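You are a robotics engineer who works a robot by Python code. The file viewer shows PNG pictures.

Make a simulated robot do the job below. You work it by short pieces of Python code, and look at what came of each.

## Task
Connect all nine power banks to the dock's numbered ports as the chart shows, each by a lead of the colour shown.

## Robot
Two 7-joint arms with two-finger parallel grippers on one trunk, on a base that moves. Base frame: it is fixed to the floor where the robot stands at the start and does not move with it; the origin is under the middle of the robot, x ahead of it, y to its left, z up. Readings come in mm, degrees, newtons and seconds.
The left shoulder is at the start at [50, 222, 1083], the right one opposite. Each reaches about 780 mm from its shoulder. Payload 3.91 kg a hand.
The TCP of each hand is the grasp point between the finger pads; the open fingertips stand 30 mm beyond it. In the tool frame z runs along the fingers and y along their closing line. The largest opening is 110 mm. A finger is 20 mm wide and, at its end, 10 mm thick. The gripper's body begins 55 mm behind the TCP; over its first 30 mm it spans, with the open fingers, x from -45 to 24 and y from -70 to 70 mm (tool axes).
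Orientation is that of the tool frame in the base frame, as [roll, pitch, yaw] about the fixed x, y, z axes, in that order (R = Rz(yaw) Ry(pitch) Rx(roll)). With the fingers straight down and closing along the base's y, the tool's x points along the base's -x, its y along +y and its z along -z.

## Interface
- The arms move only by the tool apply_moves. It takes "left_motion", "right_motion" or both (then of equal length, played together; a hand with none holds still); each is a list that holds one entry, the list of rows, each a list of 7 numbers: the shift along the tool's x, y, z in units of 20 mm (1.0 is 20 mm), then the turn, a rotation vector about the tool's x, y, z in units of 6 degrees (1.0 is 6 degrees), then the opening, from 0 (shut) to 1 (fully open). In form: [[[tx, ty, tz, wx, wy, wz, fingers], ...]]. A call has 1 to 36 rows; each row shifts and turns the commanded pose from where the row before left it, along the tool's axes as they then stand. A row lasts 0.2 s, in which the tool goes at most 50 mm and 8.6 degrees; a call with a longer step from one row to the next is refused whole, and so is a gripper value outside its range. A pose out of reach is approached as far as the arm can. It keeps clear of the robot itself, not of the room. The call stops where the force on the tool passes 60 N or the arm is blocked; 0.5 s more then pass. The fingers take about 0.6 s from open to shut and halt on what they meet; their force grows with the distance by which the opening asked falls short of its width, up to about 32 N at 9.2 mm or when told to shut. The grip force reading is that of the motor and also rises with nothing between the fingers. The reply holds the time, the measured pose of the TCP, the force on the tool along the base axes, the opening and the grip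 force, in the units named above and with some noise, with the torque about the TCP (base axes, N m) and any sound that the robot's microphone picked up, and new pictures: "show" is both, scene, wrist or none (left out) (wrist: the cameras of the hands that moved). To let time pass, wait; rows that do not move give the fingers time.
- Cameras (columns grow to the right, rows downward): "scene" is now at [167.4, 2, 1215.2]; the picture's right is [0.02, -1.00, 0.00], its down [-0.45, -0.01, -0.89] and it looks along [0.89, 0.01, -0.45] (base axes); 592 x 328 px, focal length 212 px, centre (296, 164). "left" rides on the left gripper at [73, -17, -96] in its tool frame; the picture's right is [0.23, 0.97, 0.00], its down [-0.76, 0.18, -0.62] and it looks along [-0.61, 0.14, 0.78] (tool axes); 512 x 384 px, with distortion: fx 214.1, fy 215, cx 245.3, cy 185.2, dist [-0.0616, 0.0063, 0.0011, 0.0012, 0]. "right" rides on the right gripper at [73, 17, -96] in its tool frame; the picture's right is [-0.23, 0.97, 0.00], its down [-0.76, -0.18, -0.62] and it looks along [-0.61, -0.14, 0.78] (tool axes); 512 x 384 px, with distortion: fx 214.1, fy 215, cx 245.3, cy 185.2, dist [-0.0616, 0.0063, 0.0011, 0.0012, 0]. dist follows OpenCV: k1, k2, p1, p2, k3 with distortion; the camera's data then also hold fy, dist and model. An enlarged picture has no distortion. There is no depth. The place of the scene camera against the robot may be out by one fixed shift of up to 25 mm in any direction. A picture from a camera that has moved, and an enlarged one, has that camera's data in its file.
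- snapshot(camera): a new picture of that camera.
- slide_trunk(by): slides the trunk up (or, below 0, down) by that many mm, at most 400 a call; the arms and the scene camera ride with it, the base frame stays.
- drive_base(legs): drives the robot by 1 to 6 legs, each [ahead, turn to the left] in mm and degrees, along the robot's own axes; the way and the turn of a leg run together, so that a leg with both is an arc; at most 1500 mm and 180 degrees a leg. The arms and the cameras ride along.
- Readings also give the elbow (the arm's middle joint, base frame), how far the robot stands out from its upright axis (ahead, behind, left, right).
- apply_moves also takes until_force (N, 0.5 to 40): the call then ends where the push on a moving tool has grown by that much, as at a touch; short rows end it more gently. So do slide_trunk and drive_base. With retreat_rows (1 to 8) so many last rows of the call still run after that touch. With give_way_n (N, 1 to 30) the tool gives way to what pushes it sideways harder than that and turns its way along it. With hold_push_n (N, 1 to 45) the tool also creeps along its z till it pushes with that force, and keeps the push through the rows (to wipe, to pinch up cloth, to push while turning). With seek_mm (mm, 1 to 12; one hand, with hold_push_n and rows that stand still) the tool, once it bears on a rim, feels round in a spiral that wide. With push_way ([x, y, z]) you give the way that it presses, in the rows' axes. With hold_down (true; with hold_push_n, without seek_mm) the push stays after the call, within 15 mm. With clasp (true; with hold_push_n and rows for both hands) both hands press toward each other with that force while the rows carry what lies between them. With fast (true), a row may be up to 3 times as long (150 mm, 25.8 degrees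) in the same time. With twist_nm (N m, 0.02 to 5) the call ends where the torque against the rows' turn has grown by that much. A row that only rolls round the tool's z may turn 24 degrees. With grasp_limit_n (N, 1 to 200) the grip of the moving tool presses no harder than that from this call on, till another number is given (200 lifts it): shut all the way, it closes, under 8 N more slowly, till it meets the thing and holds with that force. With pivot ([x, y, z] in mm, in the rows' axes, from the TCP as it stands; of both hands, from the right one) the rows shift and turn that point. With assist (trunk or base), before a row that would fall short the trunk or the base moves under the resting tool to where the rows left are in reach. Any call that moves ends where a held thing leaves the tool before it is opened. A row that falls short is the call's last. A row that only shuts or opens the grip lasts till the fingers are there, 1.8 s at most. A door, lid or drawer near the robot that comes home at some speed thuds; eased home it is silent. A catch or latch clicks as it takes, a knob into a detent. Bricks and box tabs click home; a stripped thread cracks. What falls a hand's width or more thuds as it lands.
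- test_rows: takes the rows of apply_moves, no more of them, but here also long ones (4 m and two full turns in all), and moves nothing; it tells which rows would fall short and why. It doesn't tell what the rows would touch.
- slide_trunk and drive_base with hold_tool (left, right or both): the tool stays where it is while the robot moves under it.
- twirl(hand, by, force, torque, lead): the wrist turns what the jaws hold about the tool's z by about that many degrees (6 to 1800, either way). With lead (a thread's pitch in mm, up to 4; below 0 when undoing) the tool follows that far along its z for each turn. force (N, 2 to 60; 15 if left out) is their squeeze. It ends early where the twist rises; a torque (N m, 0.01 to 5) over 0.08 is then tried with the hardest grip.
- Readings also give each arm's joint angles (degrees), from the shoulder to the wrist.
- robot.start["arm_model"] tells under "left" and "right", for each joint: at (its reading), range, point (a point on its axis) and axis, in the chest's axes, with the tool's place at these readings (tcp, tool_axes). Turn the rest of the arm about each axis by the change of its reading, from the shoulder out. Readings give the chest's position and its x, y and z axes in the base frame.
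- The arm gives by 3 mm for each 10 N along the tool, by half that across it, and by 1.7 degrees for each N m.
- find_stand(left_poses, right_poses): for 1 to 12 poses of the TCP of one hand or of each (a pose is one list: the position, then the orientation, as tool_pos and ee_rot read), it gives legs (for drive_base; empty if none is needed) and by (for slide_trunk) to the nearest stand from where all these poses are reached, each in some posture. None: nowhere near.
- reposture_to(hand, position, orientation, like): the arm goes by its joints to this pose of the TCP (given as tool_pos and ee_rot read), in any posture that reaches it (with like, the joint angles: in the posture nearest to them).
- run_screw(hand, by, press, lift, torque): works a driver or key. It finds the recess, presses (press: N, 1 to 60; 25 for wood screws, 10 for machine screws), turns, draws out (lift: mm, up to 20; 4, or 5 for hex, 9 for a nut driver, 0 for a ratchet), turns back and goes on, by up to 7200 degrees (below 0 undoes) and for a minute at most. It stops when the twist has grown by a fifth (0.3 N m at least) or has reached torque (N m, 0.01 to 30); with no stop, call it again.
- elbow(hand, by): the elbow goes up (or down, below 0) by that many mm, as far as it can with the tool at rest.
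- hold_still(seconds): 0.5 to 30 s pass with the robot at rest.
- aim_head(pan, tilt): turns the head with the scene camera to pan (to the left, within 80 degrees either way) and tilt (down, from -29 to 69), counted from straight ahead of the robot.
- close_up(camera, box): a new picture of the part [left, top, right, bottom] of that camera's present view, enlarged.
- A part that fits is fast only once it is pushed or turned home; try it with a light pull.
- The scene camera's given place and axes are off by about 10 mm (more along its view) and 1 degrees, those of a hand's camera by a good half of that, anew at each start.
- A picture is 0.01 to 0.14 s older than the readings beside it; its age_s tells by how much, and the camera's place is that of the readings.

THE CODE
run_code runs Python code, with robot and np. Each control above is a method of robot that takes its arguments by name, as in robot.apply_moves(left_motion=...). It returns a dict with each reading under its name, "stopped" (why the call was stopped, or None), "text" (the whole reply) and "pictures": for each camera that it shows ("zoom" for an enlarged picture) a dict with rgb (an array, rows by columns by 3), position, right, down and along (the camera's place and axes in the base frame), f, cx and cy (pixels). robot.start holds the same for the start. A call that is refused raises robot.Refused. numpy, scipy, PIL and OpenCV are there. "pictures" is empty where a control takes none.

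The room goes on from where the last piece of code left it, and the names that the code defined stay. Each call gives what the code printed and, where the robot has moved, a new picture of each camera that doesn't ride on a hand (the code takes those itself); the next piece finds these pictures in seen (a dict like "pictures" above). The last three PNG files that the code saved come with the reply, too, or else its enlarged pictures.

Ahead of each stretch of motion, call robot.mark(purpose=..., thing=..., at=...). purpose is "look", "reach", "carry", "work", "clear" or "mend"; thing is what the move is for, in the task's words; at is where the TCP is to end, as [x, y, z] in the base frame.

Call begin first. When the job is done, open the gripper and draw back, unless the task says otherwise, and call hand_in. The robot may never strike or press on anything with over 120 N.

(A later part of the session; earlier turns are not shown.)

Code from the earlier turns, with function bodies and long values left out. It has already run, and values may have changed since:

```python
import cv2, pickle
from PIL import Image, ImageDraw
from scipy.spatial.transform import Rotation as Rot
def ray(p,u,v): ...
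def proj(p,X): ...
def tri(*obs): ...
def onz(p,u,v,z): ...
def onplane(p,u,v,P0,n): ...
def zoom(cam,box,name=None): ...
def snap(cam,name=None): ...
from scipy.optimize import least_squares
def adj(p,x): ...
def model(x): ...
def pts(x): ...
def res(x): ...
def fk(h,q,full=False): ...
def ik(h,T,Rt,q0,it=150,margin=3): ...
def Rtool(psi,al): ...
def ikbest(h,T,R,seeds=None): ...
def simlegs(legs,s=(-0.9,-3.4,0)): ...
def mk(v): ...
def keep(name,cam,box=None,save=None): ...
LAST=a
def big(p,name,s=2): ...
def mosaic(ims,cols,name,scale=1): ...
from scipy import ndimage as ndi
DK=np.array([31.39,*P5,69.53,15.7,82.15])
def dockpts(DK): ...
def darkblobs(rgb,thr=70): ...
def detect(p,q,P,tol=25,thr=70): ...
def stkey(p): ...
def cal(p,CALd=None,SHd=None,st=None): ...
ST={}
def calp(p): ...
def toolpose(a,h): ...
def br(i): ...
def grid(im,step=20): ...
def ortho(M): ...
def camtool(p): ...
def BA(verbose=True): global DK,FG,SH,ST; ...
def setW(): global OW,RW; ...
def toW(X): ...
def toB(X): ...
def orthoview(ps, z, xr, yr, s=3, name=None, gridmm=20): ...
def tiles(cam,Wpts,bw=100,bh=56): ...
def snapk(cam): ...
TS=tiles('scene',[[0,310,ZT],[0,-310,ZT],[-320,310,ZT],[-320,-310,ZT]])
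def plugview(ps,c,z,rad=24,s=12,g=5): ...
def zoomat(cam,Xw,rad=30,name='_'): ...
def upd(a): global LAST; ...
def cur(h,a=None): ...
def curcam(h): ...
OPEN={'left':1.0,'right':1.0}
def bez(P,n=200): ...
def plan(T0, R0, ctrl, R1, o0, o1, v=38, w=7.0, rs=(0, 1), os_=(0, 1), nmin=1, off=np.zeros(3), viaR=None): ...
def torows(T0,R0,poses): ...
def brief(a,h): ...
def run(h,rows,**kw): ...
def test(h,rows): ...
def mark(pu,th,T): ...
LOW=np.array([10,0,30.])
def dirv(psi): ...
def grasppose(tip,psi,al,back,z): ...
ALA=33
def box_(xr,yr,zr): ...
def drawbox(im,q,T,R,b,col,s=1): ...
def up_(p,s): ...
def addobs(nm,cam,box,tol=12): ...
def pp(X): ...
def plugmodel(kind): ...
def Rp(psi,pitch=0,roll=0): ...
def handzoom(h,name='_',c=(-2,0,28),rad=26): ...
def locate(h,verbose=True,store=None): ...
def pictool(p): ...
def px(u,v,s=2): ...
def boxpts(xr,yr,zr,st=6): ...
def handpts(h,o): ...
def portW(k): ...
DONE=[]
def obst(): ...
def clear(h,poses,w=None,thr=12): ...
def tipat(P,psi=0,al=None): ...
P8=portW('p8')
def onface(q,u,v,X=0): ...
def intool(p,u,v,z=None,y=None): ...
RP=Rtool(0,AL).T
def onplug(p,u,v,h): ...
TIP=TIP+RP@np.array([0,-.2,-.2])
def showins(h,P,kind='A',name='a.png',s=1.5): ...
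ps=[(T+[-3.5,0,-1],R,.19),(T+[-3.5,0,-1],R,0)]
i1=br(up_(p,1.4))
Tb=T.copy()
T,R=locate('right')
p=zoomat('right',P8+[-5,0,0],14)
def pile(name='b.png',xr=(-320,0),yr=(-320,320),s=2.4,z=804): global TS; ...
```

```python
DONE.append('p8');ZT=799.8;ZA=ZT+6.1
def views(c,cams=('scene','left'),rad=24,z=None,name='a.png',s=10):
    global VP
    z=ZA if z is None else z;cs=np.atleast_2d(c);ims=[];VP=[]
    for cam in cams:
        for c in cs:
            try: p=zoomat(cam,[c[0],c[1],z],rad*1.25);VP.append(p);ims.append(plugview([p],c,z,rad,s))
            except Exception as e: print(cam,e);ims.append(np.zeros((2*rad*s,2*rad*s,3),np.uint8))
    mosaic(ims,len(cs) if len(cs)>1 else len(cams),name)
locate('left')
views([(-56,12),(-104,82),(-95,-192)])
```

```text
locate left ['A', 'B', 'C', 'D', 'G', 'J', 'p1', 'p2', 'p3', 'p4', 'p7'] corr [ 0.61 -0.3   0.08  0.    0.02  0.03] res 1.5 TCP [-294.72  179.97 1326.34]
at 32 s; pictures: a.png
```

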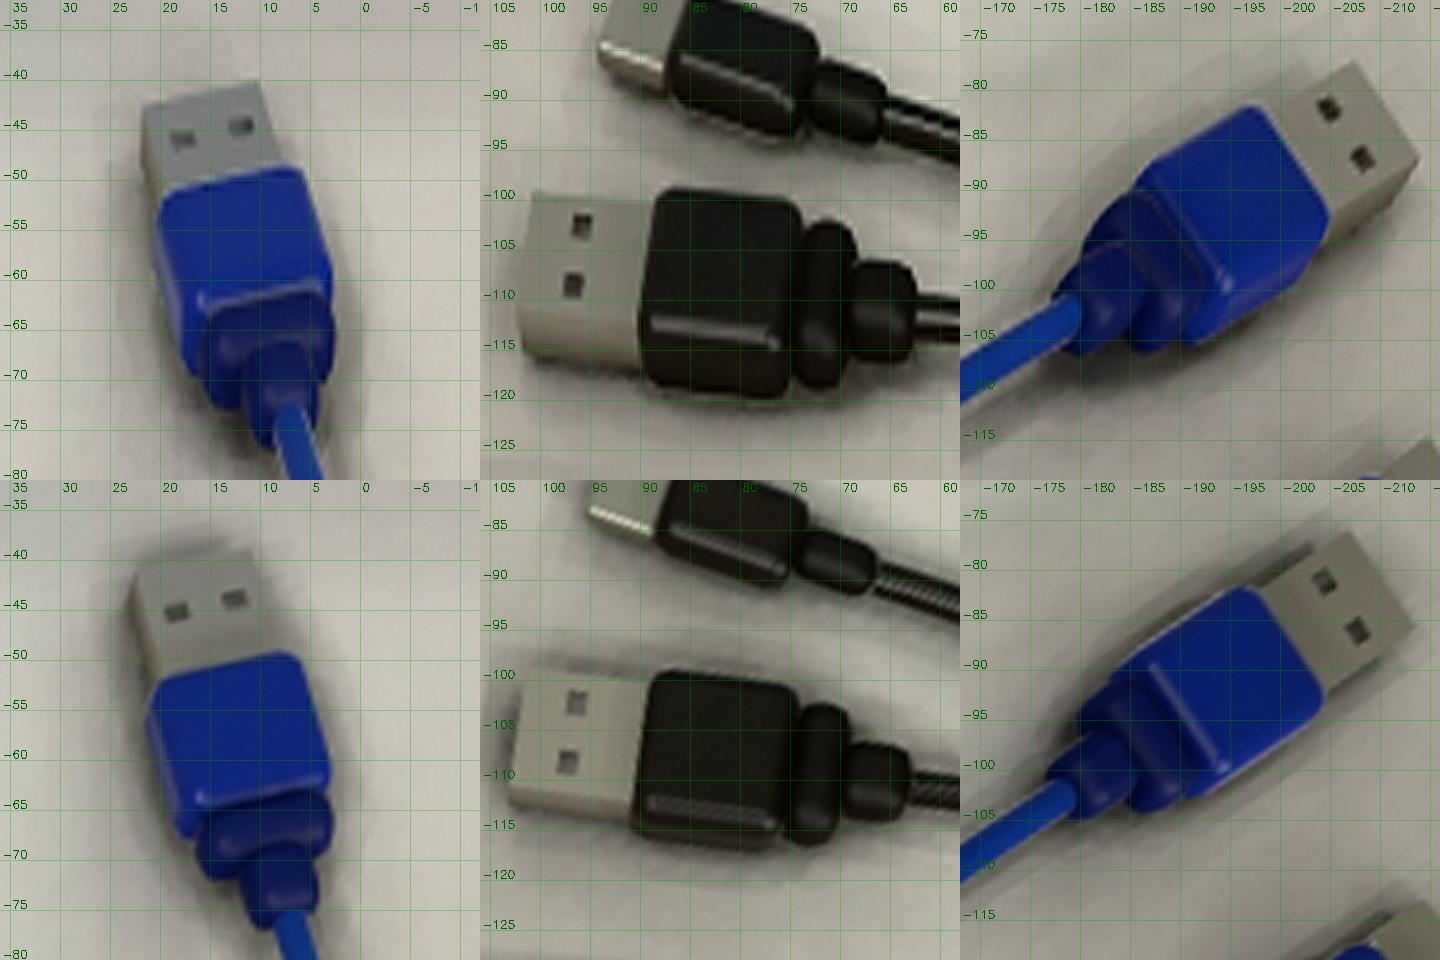

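```python
from scipy.spatial import ConvexHull
DIM={'A':dict(ml=12,mw=6,mh=2.25,mr=0.,ol=14,ow=7.7,oh=3.8,orr=1.7,hx=5.,hy=3.,hs=1.05),'C':dict(ml=6.7,mw=4.15,mh=1.25,mr=1.1,ol=14,ow=4.8,oh=2.9,orr=1.5)}
_fs=np.array([[np.cos(a)*np.cos(b),np.sin(a)*np.cos(b),np.sin(b)] for b in np.radians([-75,-45,-15,15,45,75]) for a in np.radians(np.arange(15,360,30))])
def raybox(o,X,lo,hi):
    d=X-o;d=np.where(np.abs(d)<1e-9,1e-9,d);t1=(np.array(lo)-o)/d;t2=(np.array(hi)-o)/d
    tn=np.minimum(t1,t2).max(1);tf=np.maximum(t1,t2).min(1);return (tn<tf)&(tn<1)&(tf>0)
def plugsamples(kind,cam,Dm=None):
    # returns list of (point, tangent, weight, spec) in the plug frame; cam = camera place in that frame
    d=Dm or DIM[kind];P=[];Tn=[];Wt=[];part=[]
    def seg(a,b,w,pt,n=None):
        a=np.array(a,float);b=np.array(b,float);L=np.linalg.norm(b-a)
        if L<1e-6: return
        for t in (np.arange(n)+.5)/n: P.append(a+(b-a)*t);Tn.append((b-a)/L);Wt.append(w);part.append(pt)
    ml,mw,mh,mr=d['ml'],d['mw'],d['mh'],d['mr'];sz=1 if cam[2]>0 else -1
    if kind=='A':
        vis={'x':cam[0]>0,'y+':cam[1]>mw,'y-':cam[1]<-mw}
        seg([0,-mw,sz*mh],[0,mw,sz*mh],1,0,12)
        if vis['x']: seg([0,-mw,-sz*mh],[0,mw,-sz*mh],.5,0,8)
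        for s,k in((1,'y+'),(-1,'y-')):
            seg([0,s*mw,sz*mh],[-ml,s*mw,sz*mh],.6 if vis[k] else 1,0,10)
            if vis[k]: seg([0,s*mw,-sz*mh],[-ml,s*mw,-sz*mh],.5,0,8)
            if vis[k] or vis['x']: seg([0,s*mw,mh],[0,s*mw,-mh],.7,0,4)
            hx,hy,hs=-d['hx'],s*d['hy'],d['hs'];c=[[hx-hs,hy-hs,sz*mh],[hx+hs,hy-hs,sz*mh],[hx+hs,hy+hs,sz*mh],[hx-hs,hy+hs,sz*mh]]
            for i in range(4): seg(c[i],c[(i+1)%4],.5,0,2)
    else:
        seg([0,-mw+mr,sz*mh],[0,mw-mr,sz*mh],1,0,10)
        a0=np.arctan2(cam[2],cam[1])
        for a in(a0+np.pi/2,a0-np.pi/2):
            y=np.sign(np.cos(a))*(mw-mr)+mr*np.cos(a);z=np.sign(np.sin(a))*(mh-mr)+mr*np.sin(a);seg([0,y,z],[-ml,y,z],1,0,8)
    r=d['orr'];c=np.array([-ml-d['ol']/2,0,0]);hf=np.array([d['ol']/2,d['ow'],d['oh']])-r;v=c-cam;v/=np.linalg.norm(v)
    for ax in range(3):
        e=np.eye(3)[ax];n=np.cross(e,v)
        if np.linalg.norm(n)<.25: continue
        n/=np.linalg.norm(n)
        for s in(1,-1):
            m=c+np.sign(s*n)*hf*(1-e)+r*s*n;seg(m-e*hf[ax],m+e*hf[ax],1,1,[10,10,3][ax])
    P=np.array(P);Tn=np.array(Tn);Wt=np.array(Wt);part=np.array(part)
    k=.55;ob=(c-hf-r+k,c+hf+r-k);xr=-ml-d['ol']
    hid=(part==0)&raybox(cam,P,*ob);hid|=(part==1)&raybox(cam,P,[-ml-.3,-mw,-mh],[0,mw,mh])&(cam[0]>-ml)
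    if kind=='A': hid|=raybox(cam,P,[xr-6,-7.6,-3.9],[xr+.6,7.6,3.9])|raybox(cam,P,[xr-12,-4,-4],[xr,4,4])
    else: hid|=raybox(cam,P,[xr-9,-3,-3],[xr+.6,3,3])
    return P,Tn,Wt*(~hid)
def fitplug(kind,pics,tip,Rm,sig=(3,3,1.,8,4,4),fing=None,ranges=(2,1.4,.9,.6,.4,.3),name=None,zprior=None,dims=(),ext=None):
    # tip, Rm: start pose in the dock frame ; sig: prior on [x,y,z (plug axes), yaw,pitch,roll]
    qs=[calp(p) for p in pics];ims=[]
    for p in pics:
        lab=cv2.cvtColor(br(p['rgb']),cv2.COLOR_RGB2LAB).astype(np.float32);ims.append(cv2.GaussianBlur(lab,(0,0),1.0))
    D0=dict(DIM[kind]);x=np.zeros(6+len(dims));tip=np.array(tip,float)
    def pose(x): return tip+Rm@x[:3],Rm@Rp(*x[3:6]),{**D0,**{k:D0[k]+x[6+i] for i,k in enumerate(dims)}}
    for rg in ranges:
        t,R,Dm=pose(x);M=[]
        for p,q,im in zip(pics,qs,ims):
            cw=toW(q['position']);cam=R.T@(cw-t);P,Tn,Wt=plugsamples(kind,cam,Dm);X=P@R.T+t
            if fing is not None and p['cam']==fing[0]:
                Tt,Rt=pictool(p);w=fing[1]/2;Xt=(X-Tt)@Rt;ct=Rt.T@(cw-Tt)
                for s in(1,-1): Wt=Wt*~raybox(ct,Xt,[-10.5,min(s*(w-.4),s*(w+16)),-60],[10.5,max(s*(w-.4),s*(w+16)),30.5])
            uv=proj(q,toB(X));tt=proj(q,toB(X+Tn@R.T*.2))-uv;tt/=np.linalg.norm(tt,axis=1)[:,None]+1e-9;nn=np.stack([-tt[:,1],tt[:,0]],1)
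            sc=q['f']/((toB(t)-q['position'])@q['along']);ss=np.arange(-np.ceil(rg*sc)-1,np.ceil(rg*sc)+1.1,.5)
            G=0
            for o in(-1.5,0,1.5):
                S=(uv[:,None]+ss[None,:,None]*nn[:,None]+o*tt[:,None]).astype(np.float32);G=G+cv2.remap(im,S[...,0],S[...,1],cv2.INTER_LINEAR,borderMode=cv2.BORDER_REPLICATE)/3
            g=np.linalg.norm(G[:,4:]-G[:,:-4],axis=2);s2=ss[2:-2];loc=(g>=np.roll(g,1,1))&(g>=np.roll(g,-1,1));loc[:,[0,-1]]=False
            scv=np.minimum(g,25)**.6*(1+g/400)*np.exp(-.5*(s2/(rg*sc*.8+.5))**2)*loc;j=scv.argmax(1);gm=g[np.arange(len(j)),j]
            H_,W_=im.shape[:2];ins=(uv[:,0]>3)&(uv[:,0]<W_-4)&(uv[:,1]>3)&(uv[:,1]<H_-4)
            w_=Wt*np.clip((gm-1.5)/5,0,1)*ins*(scv.max(1)>0);M.append((q,cam,P,uv+s2[j,None]*nn,nn,w_,sc))
        def f(x):
            t,R,Dm=pose(x);e=[]
            for q,cam,P,tg,nn,w_,sc in M:
                if dims: P=plugsamples(kind,cam,Dm)[0]
                e.append(((proj(q,toB(P@R.T+t))-tg)*nn).sum(1)*w_/max(.08*sc,.9)/(1+rg))
            e.append(x[:6]/np.array(sig));e.append(x[6:]/.7)
            if zprior is not None: e.append([((t+R@[-Dm['ml']-7,0,0])[2]-zprior[0])/zprior[1]])
            if ext is not None: e.append(ext(t,R))
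            return np.concatenate(e)
        npri=6+len(dims)+(zprior is not None)+(len(ext(tip,Rm)) if ext else 0)
        def loss(z):
            o=np.array([np.log1p(z),1/(1+z),-1/(1+z)**2]);o[0,-npri:]=z[-npri:];o[1,-npri:]=1;o[2,-npri:]=0;return o
        s=least_squares(f,x,loss=loss,max_nfev=15);x=s.x
    t,R,Dm=pose(x);e=Rot.from_matrix(R).as_euler('ZYX',degrees=True)
    print('fit',kind,'tip',t,'psi,pitch(down+),roll',e,'centre z %.2f'%(t+R@[-Dm['ml']-7,0,0])[2],'good %d/%d'%(sum(((np.abs(s.fun[:-npri])<1)&(np.concatenate([m[5] for m in M])>.2))),sum(np.concatenate([m[5] for m in M])>.2)),{k:round(float(Dm[k]),2) for k in dims})
    out=[]
    for p,q,m in zip(pics,qs,M):
        P=plugsamples(kind,m[1],Dm)[0];uv=proj(q,toB(P@R.T+t));c=proj(q,toB(t+R@[-Dm['ml']*1.1,0,0]))[0];k=400/(m[6]*(40 if kind=='A' else 32))
        A_=np.array([[k,0,200-k*c[0]],[0,k,160-k*c[1]]]);im=cv2.warpAffine(br(p['rgb']),A_,(400,320),flags=cv2.INTER_CUBIC)
        for (u,v),w in zip(uv*k+A_[:,2],m[5]):
            if w>.05: cv2.circle(im,(int(u*8),int(v*8)),9,(0,255,0),-1,cv2.LINE_AA,3)
        out.append(im)
    global FITIM;FITIM=out
    if name: mosaic(out,len(out),name)
    return t,R
def locs():
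    p0=snapk('scene');P=dockpts(DK);ps=[]
    for b in([185,65,325,135],[310,65,450,135]):
        p=keep('_','scene',b);o=detect(p,cal(p),P,tol=9,thr=80)
        if o: ps.append((p,o))
    def f(x): return np.concatenate([x/[1,1,1,.05,.05,.05]]+[(proj(cal(p,st=x),np.array([P[k] for k in o]))-np.array(list(o.values()))).ravel()/.3 for p,o in ps])
    s=least_squares(f,np.zeros(6),loss='cauchy');s=least_squares(f,s.x,loss='cauchy');ST[stkey(p0)]=s.x;print('scene corr',s.x,sum(len(o) for p,o in ps))
locs();IM=[]
for tip,psi in(((-41.5,16),11),((-105,101.5),85),((-82,-210.5),-58)):
    c=np.r_[tip,803.8]-dirv(psi)*15;pics=[zoomat(cm,c,26) for cm in('scene','left')]
    fitplug('A',pics,[*tip,803.7],Rp(psi),dims=('ol','ow','oh','orr','hx','ml'));IM+=FITIM
mosaic([IM[i] for i in(0,2,4,1,3,5)],3,'a.png')
```

```text
scene corr [-0.02 -0.1   0.01 -0.02  0.    0.  ] 16
fit A tip [-38.79  15.7  801.36] psi,pitch(down+),roll [12.52  2.33 -0.25] centre z 802.13 good 117/125 {'ol': 14.0, 'ow': 7.82, 'oh': 5.06, 'orr': 1.6, 'hx': 4.71, 'ml': 11.94}
fit A tip [-104.02  101.89  802.49] psi,pitch(down+),roll [81.03  2.8  -0.89] centre z 803.44 good 158/158 {'ol': 14.0, 'ow': 7.91, 'oh': 3.67, 'orr': 2.68, 'hx': 5.48, 'ml': 12.41}
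fit A tip [ -80.14 -211.44  802.09] psi,pitch(down+),roll [-56.53   1.94  -0.51] centre z 802.73 good 154/163 {'ol': 14.0, 'ow': 7.43, 'oh': 4.2, 'orr': 2.09, 'hx': 5.18, 'ml': 12.06}
at 32 s; pictures: a.png
```

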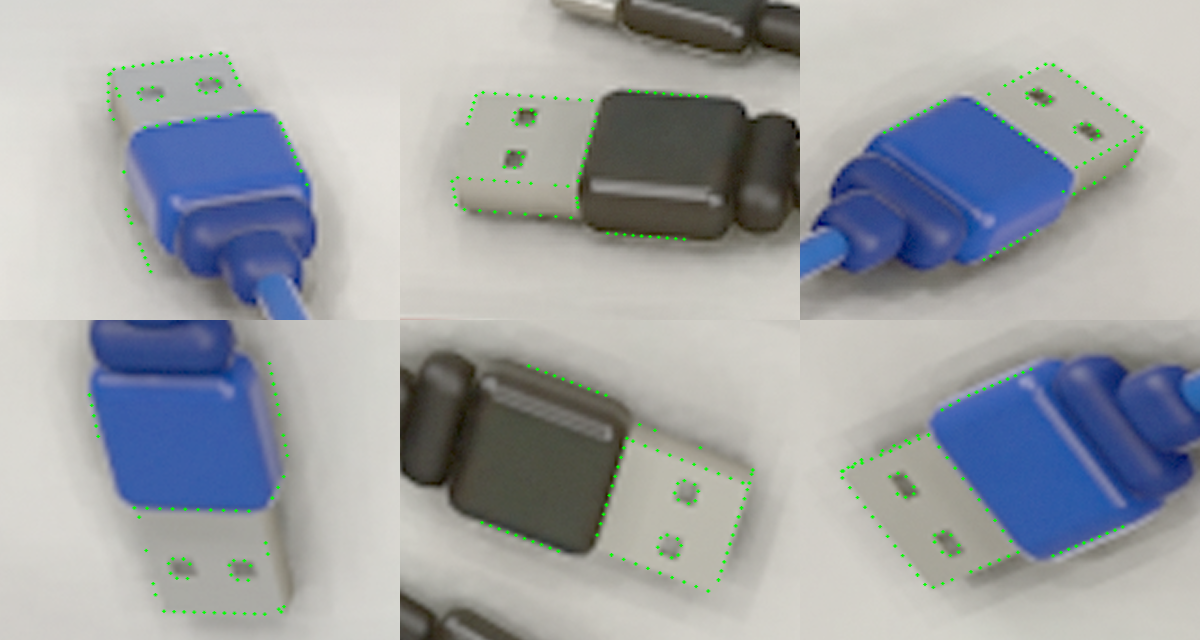

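```python
DIM['A'].update(ow=7.8,oh=4.,orr=2.,hx=5.2)
BACKA=30.2
def release(h,T,R,o,back=1.5):
    return [(T+[back,0,0],R,o*.75)]
def goto(h,T,R,ctrl,T1,R1,o1,pre=(),v=34,rs=(.15,.9),os_=(0,.5),w=None,go=True,thr=10,viaR=None):
    Ts,Rs,o0=(pre[-1] if pre else (T,R,OPEN[h]))
    ps=list(pre)+plan(Ts,Rs,list(ctrl)+[T1],R1,o0,o1,v=v,rs=rs,os_=os_,viaR=viaR);clear(h,ps,w,thr);rows=torows(T,R,ps)
    a=robot.test_rows(**{h+'_motion':[rows]})['text']
    if 'every row is in reach' not in a: print(a);return None
    return run(h,rows) if go else None
tip,psi=np.array([-39.5,15.8]),12.
Tg,Rg=grasppose(tip,psi,ALA,BACKA,800.3)
T,R=locate('right',False)
mark('clear','red lead in port 8',T+[-25,0,45])
ps=[(T+[1,0,0],R,.24),(T+[-3,0,7],R,.29),(T+[-12,2,22],R,.29)]
T1=Tg+[0,0,11]
ps2=plan(ps[-1][0],R,[T+[-45,15,75],T1+[-25,-20,95],T1],Rg,.29,.29,v=34);clear('right',ps+ps2)
a=run('right',torows(T,R,ps+ps2[:1]))
mark('reach','blue lead, large plug',Tg)
a=run('right',torows(ps2[0][0],ps2[0][1],ps2[1:]))
T,R=locate('right',store='r9');locs()
def look(h,kind,tip,Rm,cams=None,**kw):
    c=np.array(tip)+Rm@[-DIM[kind]['ml'],0,0];pics=[zoomat(cm,c,20 if cm==h else 26) for cm in(cams or[h])]
    return fitplug(kind,pics,tip,Rm,fing=(h,LAST[h+'_grip_width']),name='a.png',**kw)
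t,Rq=look('right','A',[*tip,802.5],Rp(psi,3),['right','left'],sig=(3,3,1.5,6,6,4))
```

```text
clearance {('hous', 'banks'): (1.8, 0), ('fing', 'dock'): (0.7, 0), ('fing', 'p8'): (4.7, 0)} of 14
right t=34.3 TCP [ -47.5 -209.   915.9] psi 0.7 al 32.9 roll -0.1 F [ 0.2 -0.  -0.8] grip 31.9 0.2 q [100, 37, -121, 82, -107, 44, -123] elb [-369. -369. 1184.] | stopped: None
    ["right joints allow a turn about the tool's z of: [310.0, -50.0]"]
right t=36.7 TCP [-78.5   7.3 842.9] psi 12.1 al 32.7 roll -0.1 F [ 0.6  0.1 -0.8] grip 31.9 0.0 q [89, 9, -119, 72, -117, 45, -109] elb [-318. -232. 1135.] | stopped: None
    ["right joints allow a turn about the tool's z of: [320.0, -70.0]"]
locate right ['p2', 'p3', 'p5', 'p7'] corr [-0.86 -0.25 -2.32  0.   -0.01 -0.01] res 12.2 TCP [-78.8    7.78 842.79]
scene corr [-0.09  0.06  0.06 -0.    0.01 -0.02] 9
fit A tip [-39.61  16.12 802.09] psi,pitch(down+),roll [12.08  9.1  -0.04] centre z 805.09 good 96/103 {}
at 37 s; pictures: scene, a.png
```

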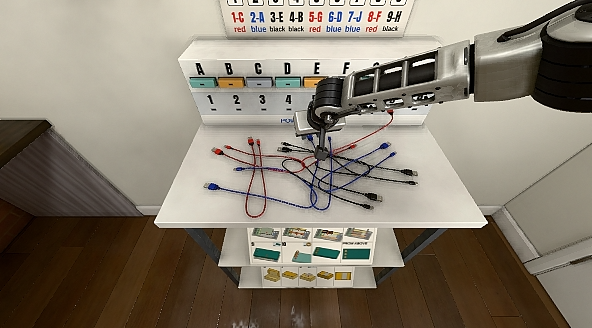

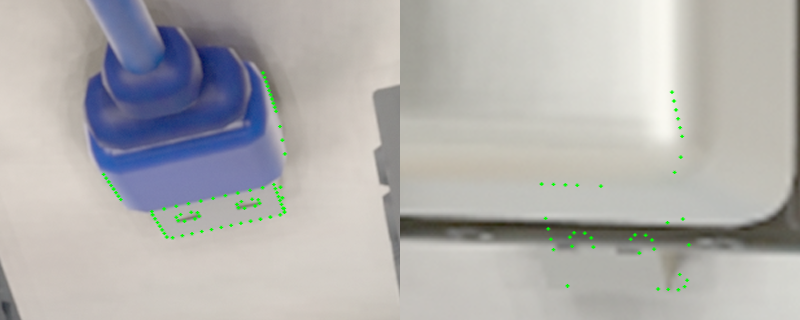

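```python
ZL=800.3
def rest(kind):
    d=DIM[kind]
    def ext(t,R):
        pts_=np.array([[0,s*d['mw']*.9,-d['mh']] for s in(1,-1)]+[[x_,s*(d['ow']-1.5),-d['oh']] for x_ in(-d['ml']-1.5,-d['ml']-d['ol']+1.5) for s in(1,-1)])
        return np.array([((pts_@R.T+t)[:,2].min()-ZT)/.3])
    return ext
def graspfor(kind,t,Rq,alrel,stick=None,zmin=-6.5):
    e=Rot.from_matrix(Rq).as_euler('ZYX',degrees=True);Rl=Rp(e[0],e[1],0);R=Rl@Rtool(0,alrel)
    stick=stick or(13.4 if kind=='A' else 8.4);back=stick+20*np.cos(np.radians(alrel));c0=t+Rl@[-back,0,0];zc=max((ZL-c0[2])/Rl[2,2],zmin)
    c=c0+Rl[:,2]*zc;return c-R@LOW,R,zc
def rel(h,t,Rq,T,R):
    lo=Rq.T@(T+R@LOW-t);fr=Rq.T@(T+R@[-10,0,30]-t);print('low corner in plug frame',lo,'front corner',fr,'low z %.1f'%(T+R@LOW)[2],'rel',Rot.from_matrix(Rq.T@R@Rtool(0,0).T).as_euler('ZYX',degrees=True))
t,Rq=look('right','A',t,Rq,sig=(3,3,1.5,6,6,4),ext=rest('A'))
Tg,Rg,zc=graspfor('A',t,Rq,36);print(Tg,zc)
def descend(h,T,R,Tg,Rg,o,over=2.0,uf=2.5):
    ps=plan(T,R,[Tg+[0,0,6],Tg+[0,0,1.5]],Rg,OPEN[h],o,v=4.5,w=2.5,rs=(0,.8))+[(Tg+[0,0,-z],Rg,o) for z in(0,over/2,over)]
    return run(h,torows(T,R,ps),until_force=uf)
a=descend('right',T,R,Tg,Rg,.27)
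T,R=locate('right');t,Rq=look('right','A',t,Rq,sig=(2,2,1,3,3,3),ext=rest('A'));rel('right',t,Rq,T,R)
```

```text
fit A tip [-39.54  16.16 802.05] psi,pitch(down+),roll [12.21  9.11  0.05] centre z 805.06 good 68/71 {}
[-73.64   8.78 831.6 ] -6.5
right t=38.8 TCP [-73.2   8.2 831.5] psi 12.1 al 27.3 roll 0.0 F [-0.1 -0.4  0.7] grip 29.6 0.1 q [87, 6, -117, 65, -107, 47, -120] elb [-316. -218. 1125.] | stopped: stopped in row 7 (right hand): the force on the tool changed by as much as was asked; the commanded pose now lies on the row's line, as far along as the tool got
    ["right joints allow a turn about the tool's z of: [320.0, -50.0]", "stopped in row 7 (right hand): the force on the tool changed by as much as was asked; the commanded pose now lies on the row's line, as far along as the tool got"]
locate right ['p2'] corr [ 0.37  0.34 -0.53 -0.01  0.02  0.01] res 0.0 TCP [-75.03   8.66 831.66]
fit A tip [-40.16  15.88 801.94] psi,pitch(down+),roll [12.16  8.98 -0.12] centre z 804.90 good 64/70 {}
low corner in plug frame [-30.16   0.35  -6.31] front corner [-14.02   0.25   5.51] low z 800.4 rel [ -0.35 -36.21   0.33]
at 39 s; pictures: scene, a.png
```

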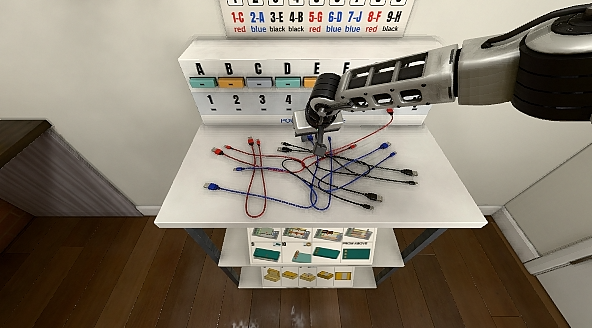

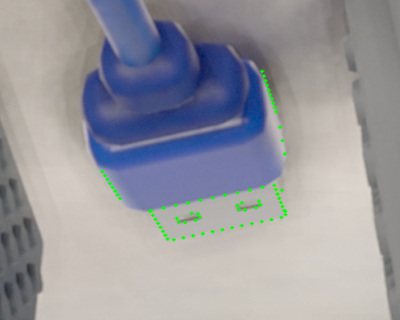

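```python
def inhand(h,kind,sig=(.8,.5,.8,1.5,3,1.5),ext=None):
    global TIP,RP
    T,R=pictool(snapk(h));t,Rq=look(h,kind,T+R@TIP,R@RP,sig=sig,ranges=(1.4,.9,.6,.4,.3),ext=ext)
    TIP=R.T@(t-T);RP=R.T@Rq;rel(h,t,Rq,T,R);return T,R
def grip(h,kind,t,Rq,T,R,shift=np.zeros(3)):
    global TIP,RP
    T1=T+shift
    a=run(h,torows(T,R,([(T1,R,OPEN[h]*.8)] if np.any(shift) else [])+[(T1,R,0)]))
    TIP=R.T@(t-T1);e=Rot.from_matrix(Rq.T@R@Rtool(0,0).T).as_euler('ZYX',degrees=True);RP=Rtool(0,-e[1]).T
    c=TIP+RP@[-DIM[kind]['ml']-7,0,0];TIP[1]=0
    T,R=locate(h,False);return inhand(h,kind)
def tipat(P): 
    R=RP.T;return np.array(P)-R@TIP,R
def carry(h,T,R,port,ctrl,gap=10,v=20,rs=(.15,1),w=15,viaR=None):
    P=portW(port);T1,R1=tipat(P+[-gap,0,0]);ps=plan(T,R,list(ctrl)+[P+[-gap,0,0]],R1,0,0,v=v,off=TIP,rs=rs,viaR=viaR);clear(h,ps,w);rows=torows(T,R,ps)
    a=robot.test_rows(**{h+'_motion':[rows]})['text']
    if 'every row is in reach' not in a: print(a);return None
    return run(h,rows)
T,R=grip('right','A',t,Rq,T,R);i1=FITIM[0]
P=portW('p6');t0=T+R@TIP
mark('carry','blue lead, large plug to port 6',tipat(P+[-10,0,0])[0])
carry('right',T,R,'p6',[t0+[-5,0,40],P+[-35,10,3]],gap=8)
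T,R=locate('right',store='r10');T,R=inhand('right','A');print('tip',T+R@TIP-P,Rot.from_matrix(R@RP).as_euler('ZYX',degrees=True))
mosaic([i1,FITIM[0]],2,'a.png');PH=showins('right',P,name='b.png',s=1)
```

```text
right t=39.3 TCP [-73.    7.7 831.7] psi 12.0 al 27.3 roll 0.0 F [ 0.5  0.6 -0.2] grip 15.0 32.0 q [87, 7, -117, 65, -107, 47, -120] elb [-316. -217. 1123.] | stopped: None
    ["right joints allow a turn about the tool's z of: [320.0, -50.0]"]
fit A tip [-38.84  15.8  802.25] psi,pitch(down+),roll [12.49  8.41 -0.04] centre z 805.03 good 32/32 {}
low corner in plug frame [-30.33   0.19  -6.16] front corner [-14.09   0.07   5.51] low z 800.6 rel [ -0.44 -35.7    0.13]
clearance {('fing', 'table'): (10.2, 0)} of 8
right t=41.4 TCP [-46.1 -73.  882.4] psi -0.5 al 35.8 roll 0.4 F [ 0.4 -0.1 -0.1] grip 14.9 31.8 q [94, 18, -119, 75, -118, 49, -103] elb [-324. -273. 1156.] | stopped: None
    ["right joints allow a turn about the tool's z of: [310.0, -70.0]"]
locate right ['p4', 'p5', 'p7', 'p9'] corr [ 0.45 -0.1  -0.7  -0.   -0.04  0.  ] res 0.9 TCP [-46.57 -71.99 883.  ]
fit A tip [ -6.27 -72.39 859.09] psi,pitch(down+),roll [-0.23 -0.38  0.07] centre z 858.96 good 36/38 {}
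low corner in plug frame [-30.38   0.13  -6.04] front corner [-14.05   0.05   5.51] low z 852.8 rel [ -0.25 -35.27   0.29]
tip [-6.27 -0.58 -0.64] [-0.23 -0.38  0.07]
at 42 s; pictures: scene, a.png, b.png
```

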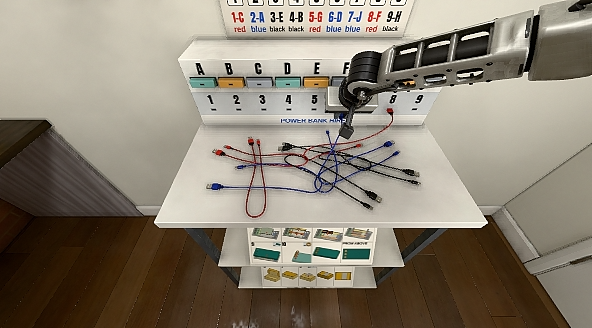

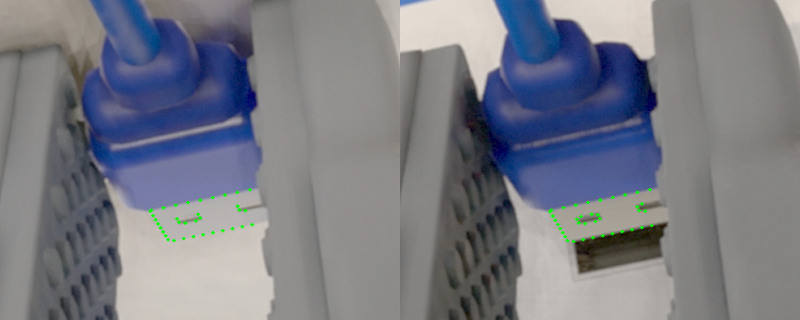

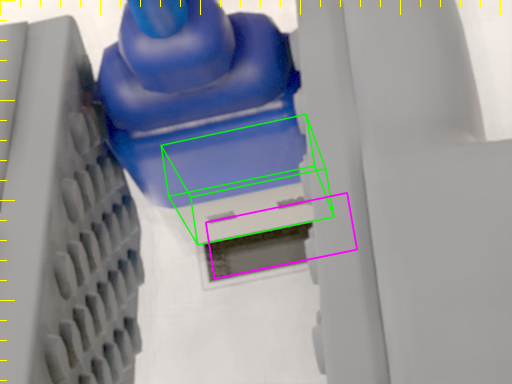

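```python
def insert(h,port,kind,T,R,adj_=(0,0),uf=11,extra=6.5):
    P=portW(port);e=T+R@TIP-P;T1,R1=tipat(P+[0,adj_[0],adj_[1]]);dep=11.5 if kind=='A' else 6.5
    mark('work',THING+' into '+port.replace('p','port '),T1+[dep,0,0])
    xs=np.arange(e[0]+1.5,dep+extra+1.2,2.5);xs[-1]=dep+extra
    a=run(h,torows(T,R,[(T1+[x_,0,0],R1,0) for x_ in xs]),until_force=uf)
    T,R=locate(h,False);print('tip',T+R@TIP-P,'torque',RW.T@np.array(a[h+'_wrist_torque']))
    p=zoomat(h,P+[-5,0,0],14);Image.fromarray(br(up_(p,1))).save('a.png');return T,R,'snap' in a['text']
THING='blue lead, large plug'
T,R,ok=insert('right','p6','A',T,R,(0,.15))
```

```text
right t=44.4 TCP [-30.7 -71.2 882.9] psi -0.2 al 34.7 roll 0.1 F [-2.  -1.8  1.1] grip 14.9 31.6 q [93, 16, -118, 69, -113, 48, -109] elb [-322. -264. 1156.] | stopped: stopped in row 10 (right hand): the force on the tool changed by as much as was asked; the commanded pose now lies on the row's line, as far along as the tool got
    ["right joints allow a turn about the tool's z of: [310.0, -70.0]", "stopped in row 10 (right hand): the force on the tool changed by as much as was asked; the commanded pose now lies on the row's line, as far along as the tool got"]
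tip [7.71 0.3  0.12] torque [-0.03  0.02 -0.08]
at 44 s; pictures: scene, a.png
```

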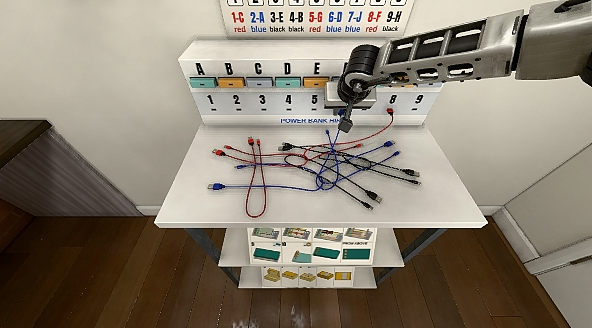

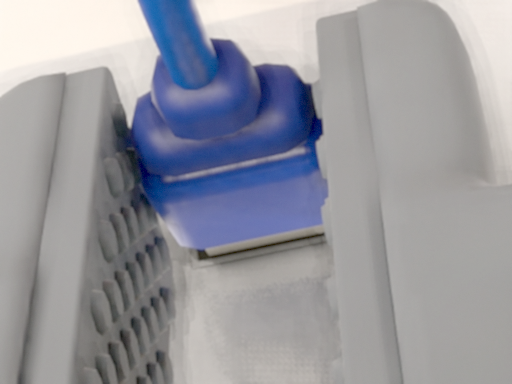

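```python
T,R,ok=insert('right','p6','A',T,R,(0,.1),uf=20,extra=8)
```

```text
right t=45.8 TCP [-25.4 -72.9 884.9] psi -0.0 al 34.8 roll 0.2 F [-16.3  -1.1   2. ] grip 14.9 32.4 q [92, 15, -117, 67, -112, 48, -111] elb [-320. -259. 1151.] | stopped: None
    ["right joints allow a turn about the tool's z of: [310.0, -60.0]", 'heard: snap']
tip [12.31  0.25 -0.07] torque [-0.07  0.28 -0.08]
at 46 s; pictures: scene, a.png
```

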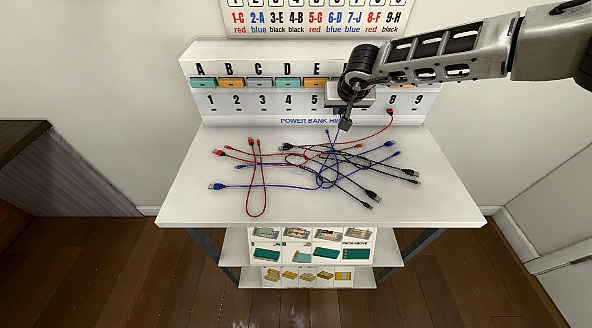

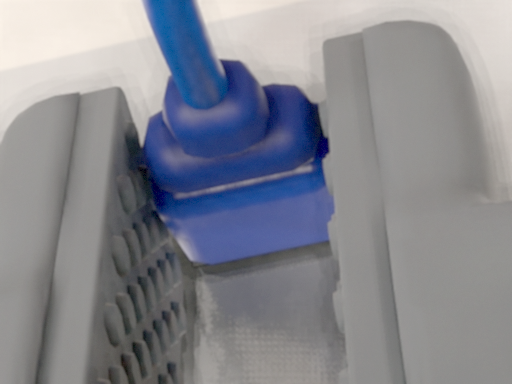

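```python
def pull(h,port,T,R,F=3.5,k=2.1):
    f=-(RW.T@np.array(LAST[h+'_force']))[0];d=(f+F)/k
    a=run(h,torows(T,R,[(T+[-d*.55,0,0],R,0),(T+[-d,0,0],R,0)]));T2,R2=locate(h,False);print('moved',T2-T,'tip',T2+R2@TIP-portW(port))
    if port not in DONE: DONE.append(port)
    return T2,R2
T,R=pull('right','p6',T,R);locs();o=pile()
```

```text
right t=46.4 TCP [-25.9 -72.9 884.4] psi 0.0 al 35.7 roll 0.3 F [ 1.6 -0.6 -1.7] grip 14.9 32.3 q [92, 16, -118, 69, -115, 47, -108] elb [-321. -264. 1152.] | stopped: None
    ["right joints allow a turn about the tool's z of: [310.0, -70.0]"]
moved [-0.33  0.02 -0.46] tip [12.32  0.27  0.02]
scene corr [-0.06  0.1   0.11 -0.    0.01 -0.01] 15
at 46 s; pictures: scene, b.png
```

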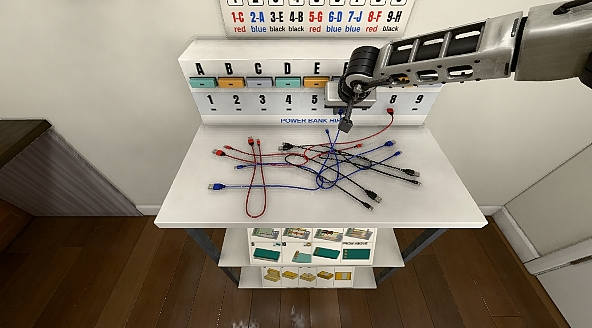

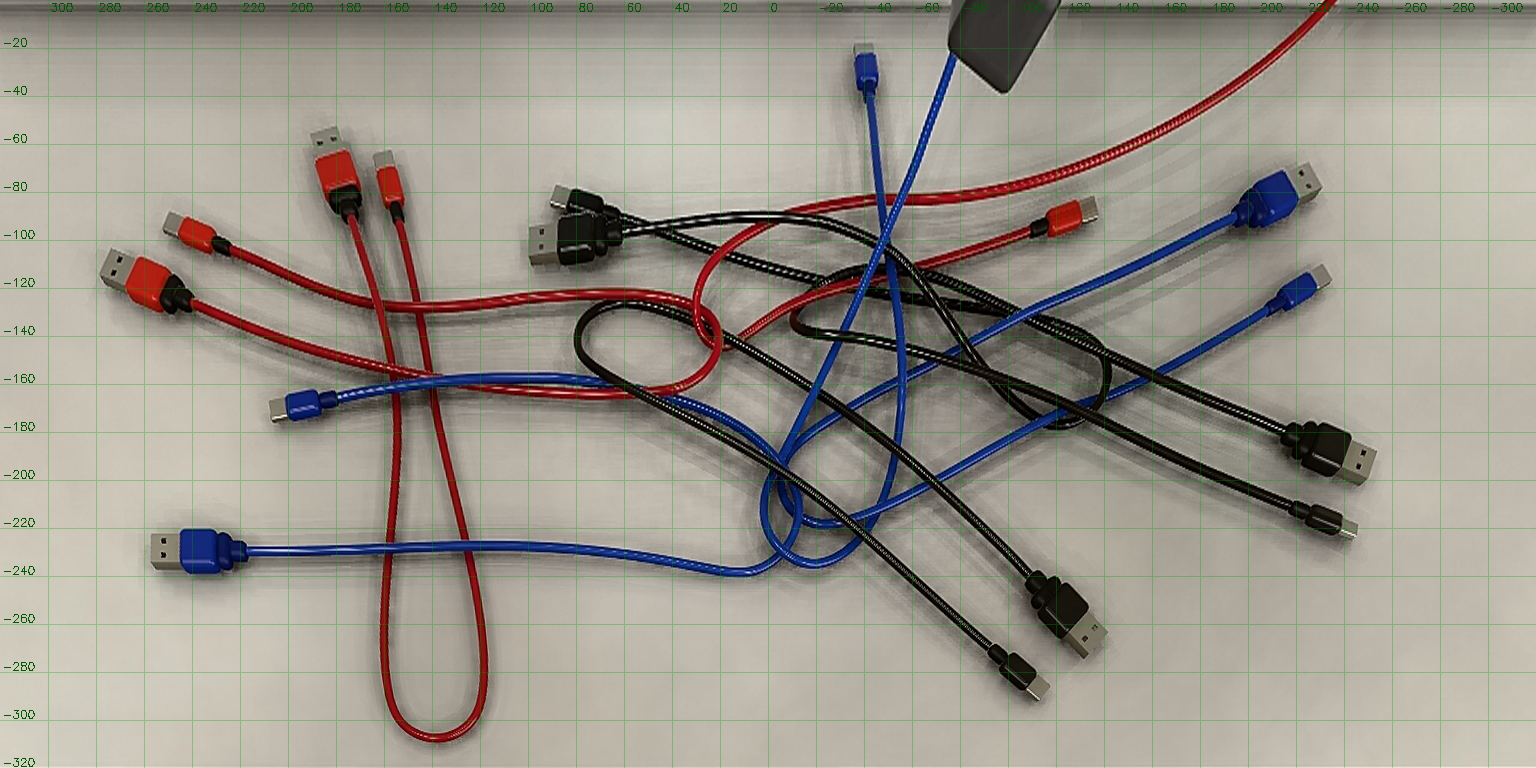

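```python
def colmask(rgb,col):
    r_,g_,b_=[rgb[...,i].astype(float) for i in range(3)]
    return {'r':(r_>g_*1.7+10),'b':(b_>r_*1.4+10),'k':(np.maximum(np.maximum(r_,g_),b_)<70)&(np.abs(r_-b_)<25)}[col]
def heights(pts_,col,cam='left',z0=804):
    c=toW(calp(snapk('scene'))['position']);out=[]
    for x_,y_ in pts_:
        d=np.array([x_,y_,z0])-c;zs_=np.arange(800,960,.5);X=c+d*((zs_-c[2])/d[2])[:,None]
        p=zoomat(cam,X[120],130);uv=proj(calp(p),toB(X)).astype(np.float32);m=cv2.remap(colmask(p['rgb'],col).astype(np.float32),uv[None,:,0],uv[None,:,1],cv2.INTER_LINEAR)[0]>.5
        lab,N=ndi.label(m);out.append([np.round(X[lab==i+1].mean(0)).tolist() for i in range(N)]);print((x_,y_),out[-1])
    return out
locate('left',False)
heights([(-12,-224),(-33,-198),(-50,-170),(-66,-135),(-78,-95)],'r');
def pre(kind,tip,psi,cams=('scene','left'),z=None,**kw):
    global PRE
    z=z or(803.2 if kind=='A' else 802.5);c=np.r_[tip,z]-dirv(psi)*DIM[kind]['ml'];PRE=[zoomat(cm,c,26) for cm in cams]
    kw.setdefault('sig',(3,3,2,8,6,5));kw.setdefault('ext',rest(kind))
    return fitplug(kind,PRE,[*tip,z],Rp(psi),name='a.png',**kw)
t,Rq=pre('A',(-73,-228),-63)
```

```text
(-12, -224) []
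(-33, -198) [[-78.0, -175.0, 842.0]]
(-50, -170) [[-86.0, -153.0, 836.0]]
(-66, -135) []
(-78, -95) []
fit A tip [ -73.76 -227.34  802.69] psi,pitch(down+),roll [-64.07   2.69  -1.16] centre z 803.59 good 101/109 {}
at 46 s; pictures: a.png
```

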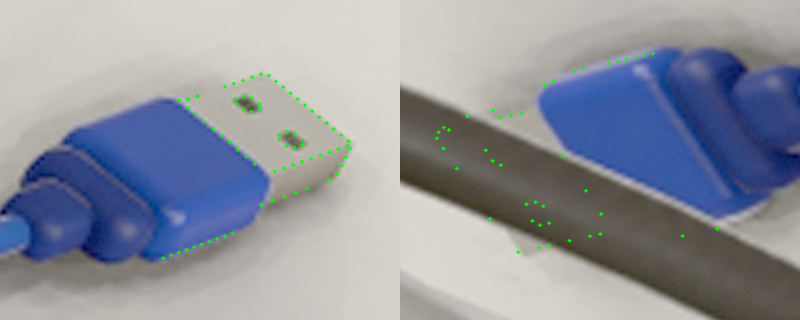

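```python
def leave(h,port,T,R,o=.27,kind='A'):
    z=R[:,2];return [(T+[.8,0,0],R,o*.85),(T-z*7+[-1,0,0],R,o),(T-z*24+[-2,0,0],R,o)]
def travel(h,T,R,pre_,ctrl,T1,R1,o,what,Tg,v=34,rs=(0,.9),viaR=None,leaving=None,go=True):
    Ts,Rs,o0=pre_[-1] if pre_ else (T,R,OPEN[h])
    ps2=plan(Ts,Rs,list(ctrl)+[T1],R1,o0,o,v=v,rs=rs,os_=(0,.7),viaR=viaR);clear(h,ps2)
    a=robot.test_rows(**{h+'_motion':[torows(T,R,list(pre_)+ps2)]})['text']
    if 'every row is in reach' not in a: print(a);return
    if not go: return
    if pre_:
        mark('clear',leaving or THING,ps2[0][0]);run(h,torows(T,R,list(pre_)+ps2[:1]));T,R=ps2[0][:2];ps2=ps2[1:]
    mark('reach',what,Tg);return run(h,torows(T,R,ps2))
def brief(a,h):
    T,R=cur(h,a);z=R[:,2];y=R[:,1]
    print(h,'t=%.1f'%a['time'],'TCP',np.round(T,1),'psi %.1f al %.1f roll %.1f'%(np.degrees(np.arctan2(-y[0],y[1])),np.degrees(np.arctan2(z@np.cross(y,[0,0,1.]),-z[2])),np.degrees(np.arcsin(y[2]))),'F',np.round(RW.T@np.array(a[h+'_force']),1),'grip',a[h+'_grip_width'],a[h+'_grip_force'],'q',np.round(a[h+'_joint angles']).astype(int).tolist(),'|',(a['stopped'] or '')[:70])
    known=('time','left_','right_','trunk','robot x','stands','chest','head pan','left joints','right joints','stopped in')
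    ex=[l for l in a['text'].split('\n') if not l.startswith(known)]
    if ex: print('   ',ex)
Tg,Rg,zc=graspfor('A',t,Rq,35);T,R=locate('right',False);T1=Tg+[0,0,12];lat=Rg[:,1]
travel('right',T,R,leave('right','p6',T,R),[T+[-50,-20,70],T1-lat*35+[0,0,110],T1-lat*32+[0,0,25],T1-lat*22],T1,Rg,.25,'blue lead, large plug for port 7',Tg,v=28,rs=(.05,.7))
T,R=locate('right');t,Rq=look('right','A',t,Rq,sig=(3,3,1.5,6,4,4),ext=rest('A'));rel('right',t,Rq,T,R);keep('_','right',None,'b.png');
```

```text
clearance {} of 17
right t=47.8 TCP [-47.7 -74.4 909.1] psi -0.4 al 35.9 roll 0.4 F [-0.3 -0.9  0.6] grip 29.7 0.1 q [96, 19, -118, 78, -116, 51, -104] | 
right t=51.4 TCP [ -90.7 -195.   841.9] psi -63.7 al 32.4 roll 0.1 F [ 0.4  0.5 -0.2] grip 27.6 0.1 q [88, 18, -119, 67, -110, 77, -58] | 
locate right ['p7'] corr [ 0.56  0.42 -0.62 -0.    0.01  0.  ] res 0.0 TCP [ -90.76 -194.37  842.98]
fit A tip [ -73.14 -227.78  802.82] psi,pitch(down+),roll [-60.99   3.01  -0.19] centre z 803.82 good 75/76 {}
low corner in plug frame [-30.63   0.37   7.87] front corner [-14.34  -0.49  19.45] low z 812.3 rel [ -3.02 -35.37   0.36]
at 51 s; pictures: scene, a.png, b.png
```

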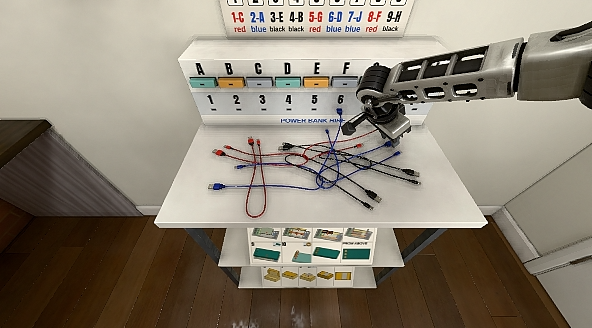

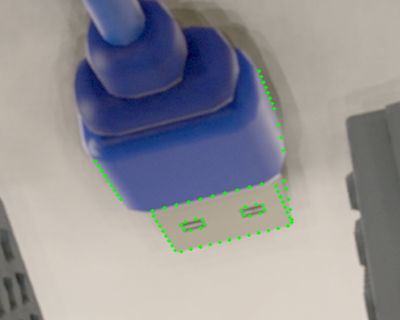

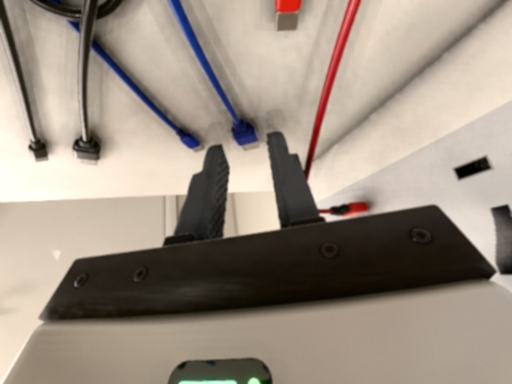

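```python
def down(h,kind,t,Rq,T,R,alrel,o=None,**kw):
    Tg,Rg,zc=graspfor(kind,t,Rq,alrel,**kw);print('zc',zc)
    descend(h,T,R,Tg,Rg,o or OPEN[h]);T,R=locate(h,False);t,Rq=look(h,kind,t,Rq,sig=(2,2,1,3,3,3),ext=rest(kind));rel(h,t,Rq,T,R);return T,R,t,Rq
T,R,t,Rq=down('right','A',t,Rq,T,R,35)
```

```text
zc -4.089434627674935
right t=53.4 TCP [ -91.8 -194.3  829.6] psi -61.4 al 32.2 roll 0.2 F [-0.5 -0.   0.6] grip 27.6 0.1 q [88, 19, -119, 68, -112, 75, -59] | stopped in row 7 (right hand): the force on the tool changed by as muc
fit A tip [ -73.15 -227.61  802.99] psi,pitch(down+),roll [-61.21   3.5   -0.48] centre z 804.15 good 68/70 {}
low corner in plug frame [-30.18   0.42  -4.36] front corner [-13.93   0.28   7.3 ] low z 800.5 rel [ -0.5  -35.65   0.79]
at 53 s; pictures: scene, a.png
```

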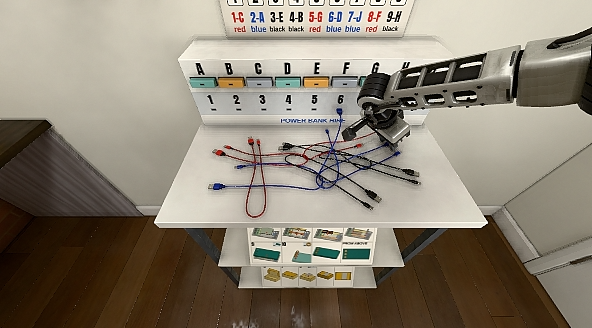

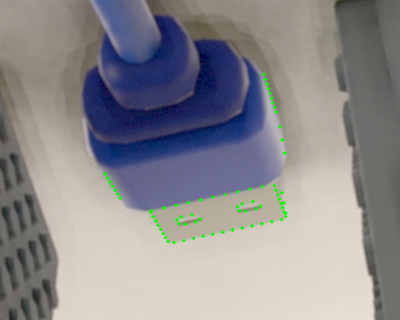

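```python
def bring(h,kind,port,ctrl_fn,T,R,gap=8,**kw):
    P=portW(port);t0=T+R@TIP;i1=FITIM[0]
    mark('carry',THING+' to '+port.replace('p','port '),tipat(P+[-gap,0,0])[0])
    if carry(h,T,R,port,ctrl_fn(t0,P),gap=gap,**kw) is None: return T,R
    T,R=locate(h);T,R=inhand(h,kind);print('tip',T+R@TIP-P,Rot.from_matrix(R@RP).as_euler('ZYX',degrees=True))
    showins(h,P,kind,name='a.png',s=1);mosaic([i1,FITIM[0],np.array(Image.open('a.png'))[32:352,56:456]],3,'a.png');return T,R
T,R=grip('right','A',t,Rq,T,R)
T,R=bring('right','A','p7',lambda t0,P:[t0+[-8,3,75],t0+[-5,25,85],P+[-45,-10,12]],T,R,rs=(.3,1))
```

```text
right t=53.9 TCP [ -91.8 -194.3  829.6] psi -61.4 al 32.2 roll 0.2 F [-0.1  0.6 -0.2] grip 14.6 31.9 q [88, 19, -119, 68, -112, 75, -59] | 
fit A tip [ -72.83 -227.64  803.35] psi,pitch(down+),roll [-60.85   3.03   0.22] centre z 804.36 good 36/36 {}
low corner in plug frame [-30.38   0.28  -4.5 ] front corner [-14.03   0.18   7.02] low z 800.5 rel [ -0.38 -35.18  -0.05]
clearance {('fing', 'table'): (6.7, 0)} of 15
right t=57.4 TCP [ -46.1 -144.   885.7] psi -0.0 al 35.1 roll 0.2 F [-0.3  0.2  0.7] grip 14.6 32.1 q [95, 28, -120, 80, -117, 46, -109] | 
locate right ['p5', 'p6', 'p9'] corr [ 0.02  0.3  -1.94  0.01  0.16  0.04] res 39.3 TCP [ -47.88 -144.69  885.18]
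fit A tip [  -8.39 -144.65  859.39] psi,pitch(down+),roll [ 0.59 -0.51  0.6 ] centre z 859.22 good 33/34 {}
low corner in plug frame [-30.47   0.35  -4.23] front corner [-14.     0.3    7.11] low z 854.9 rel [ -0.18 -34.57  -0.5 ]
tip [-8.39 -1.03 -0.34] [ 0.59 -0.51  0.6 ]
at 57 s; pictures: scene, a.png
```

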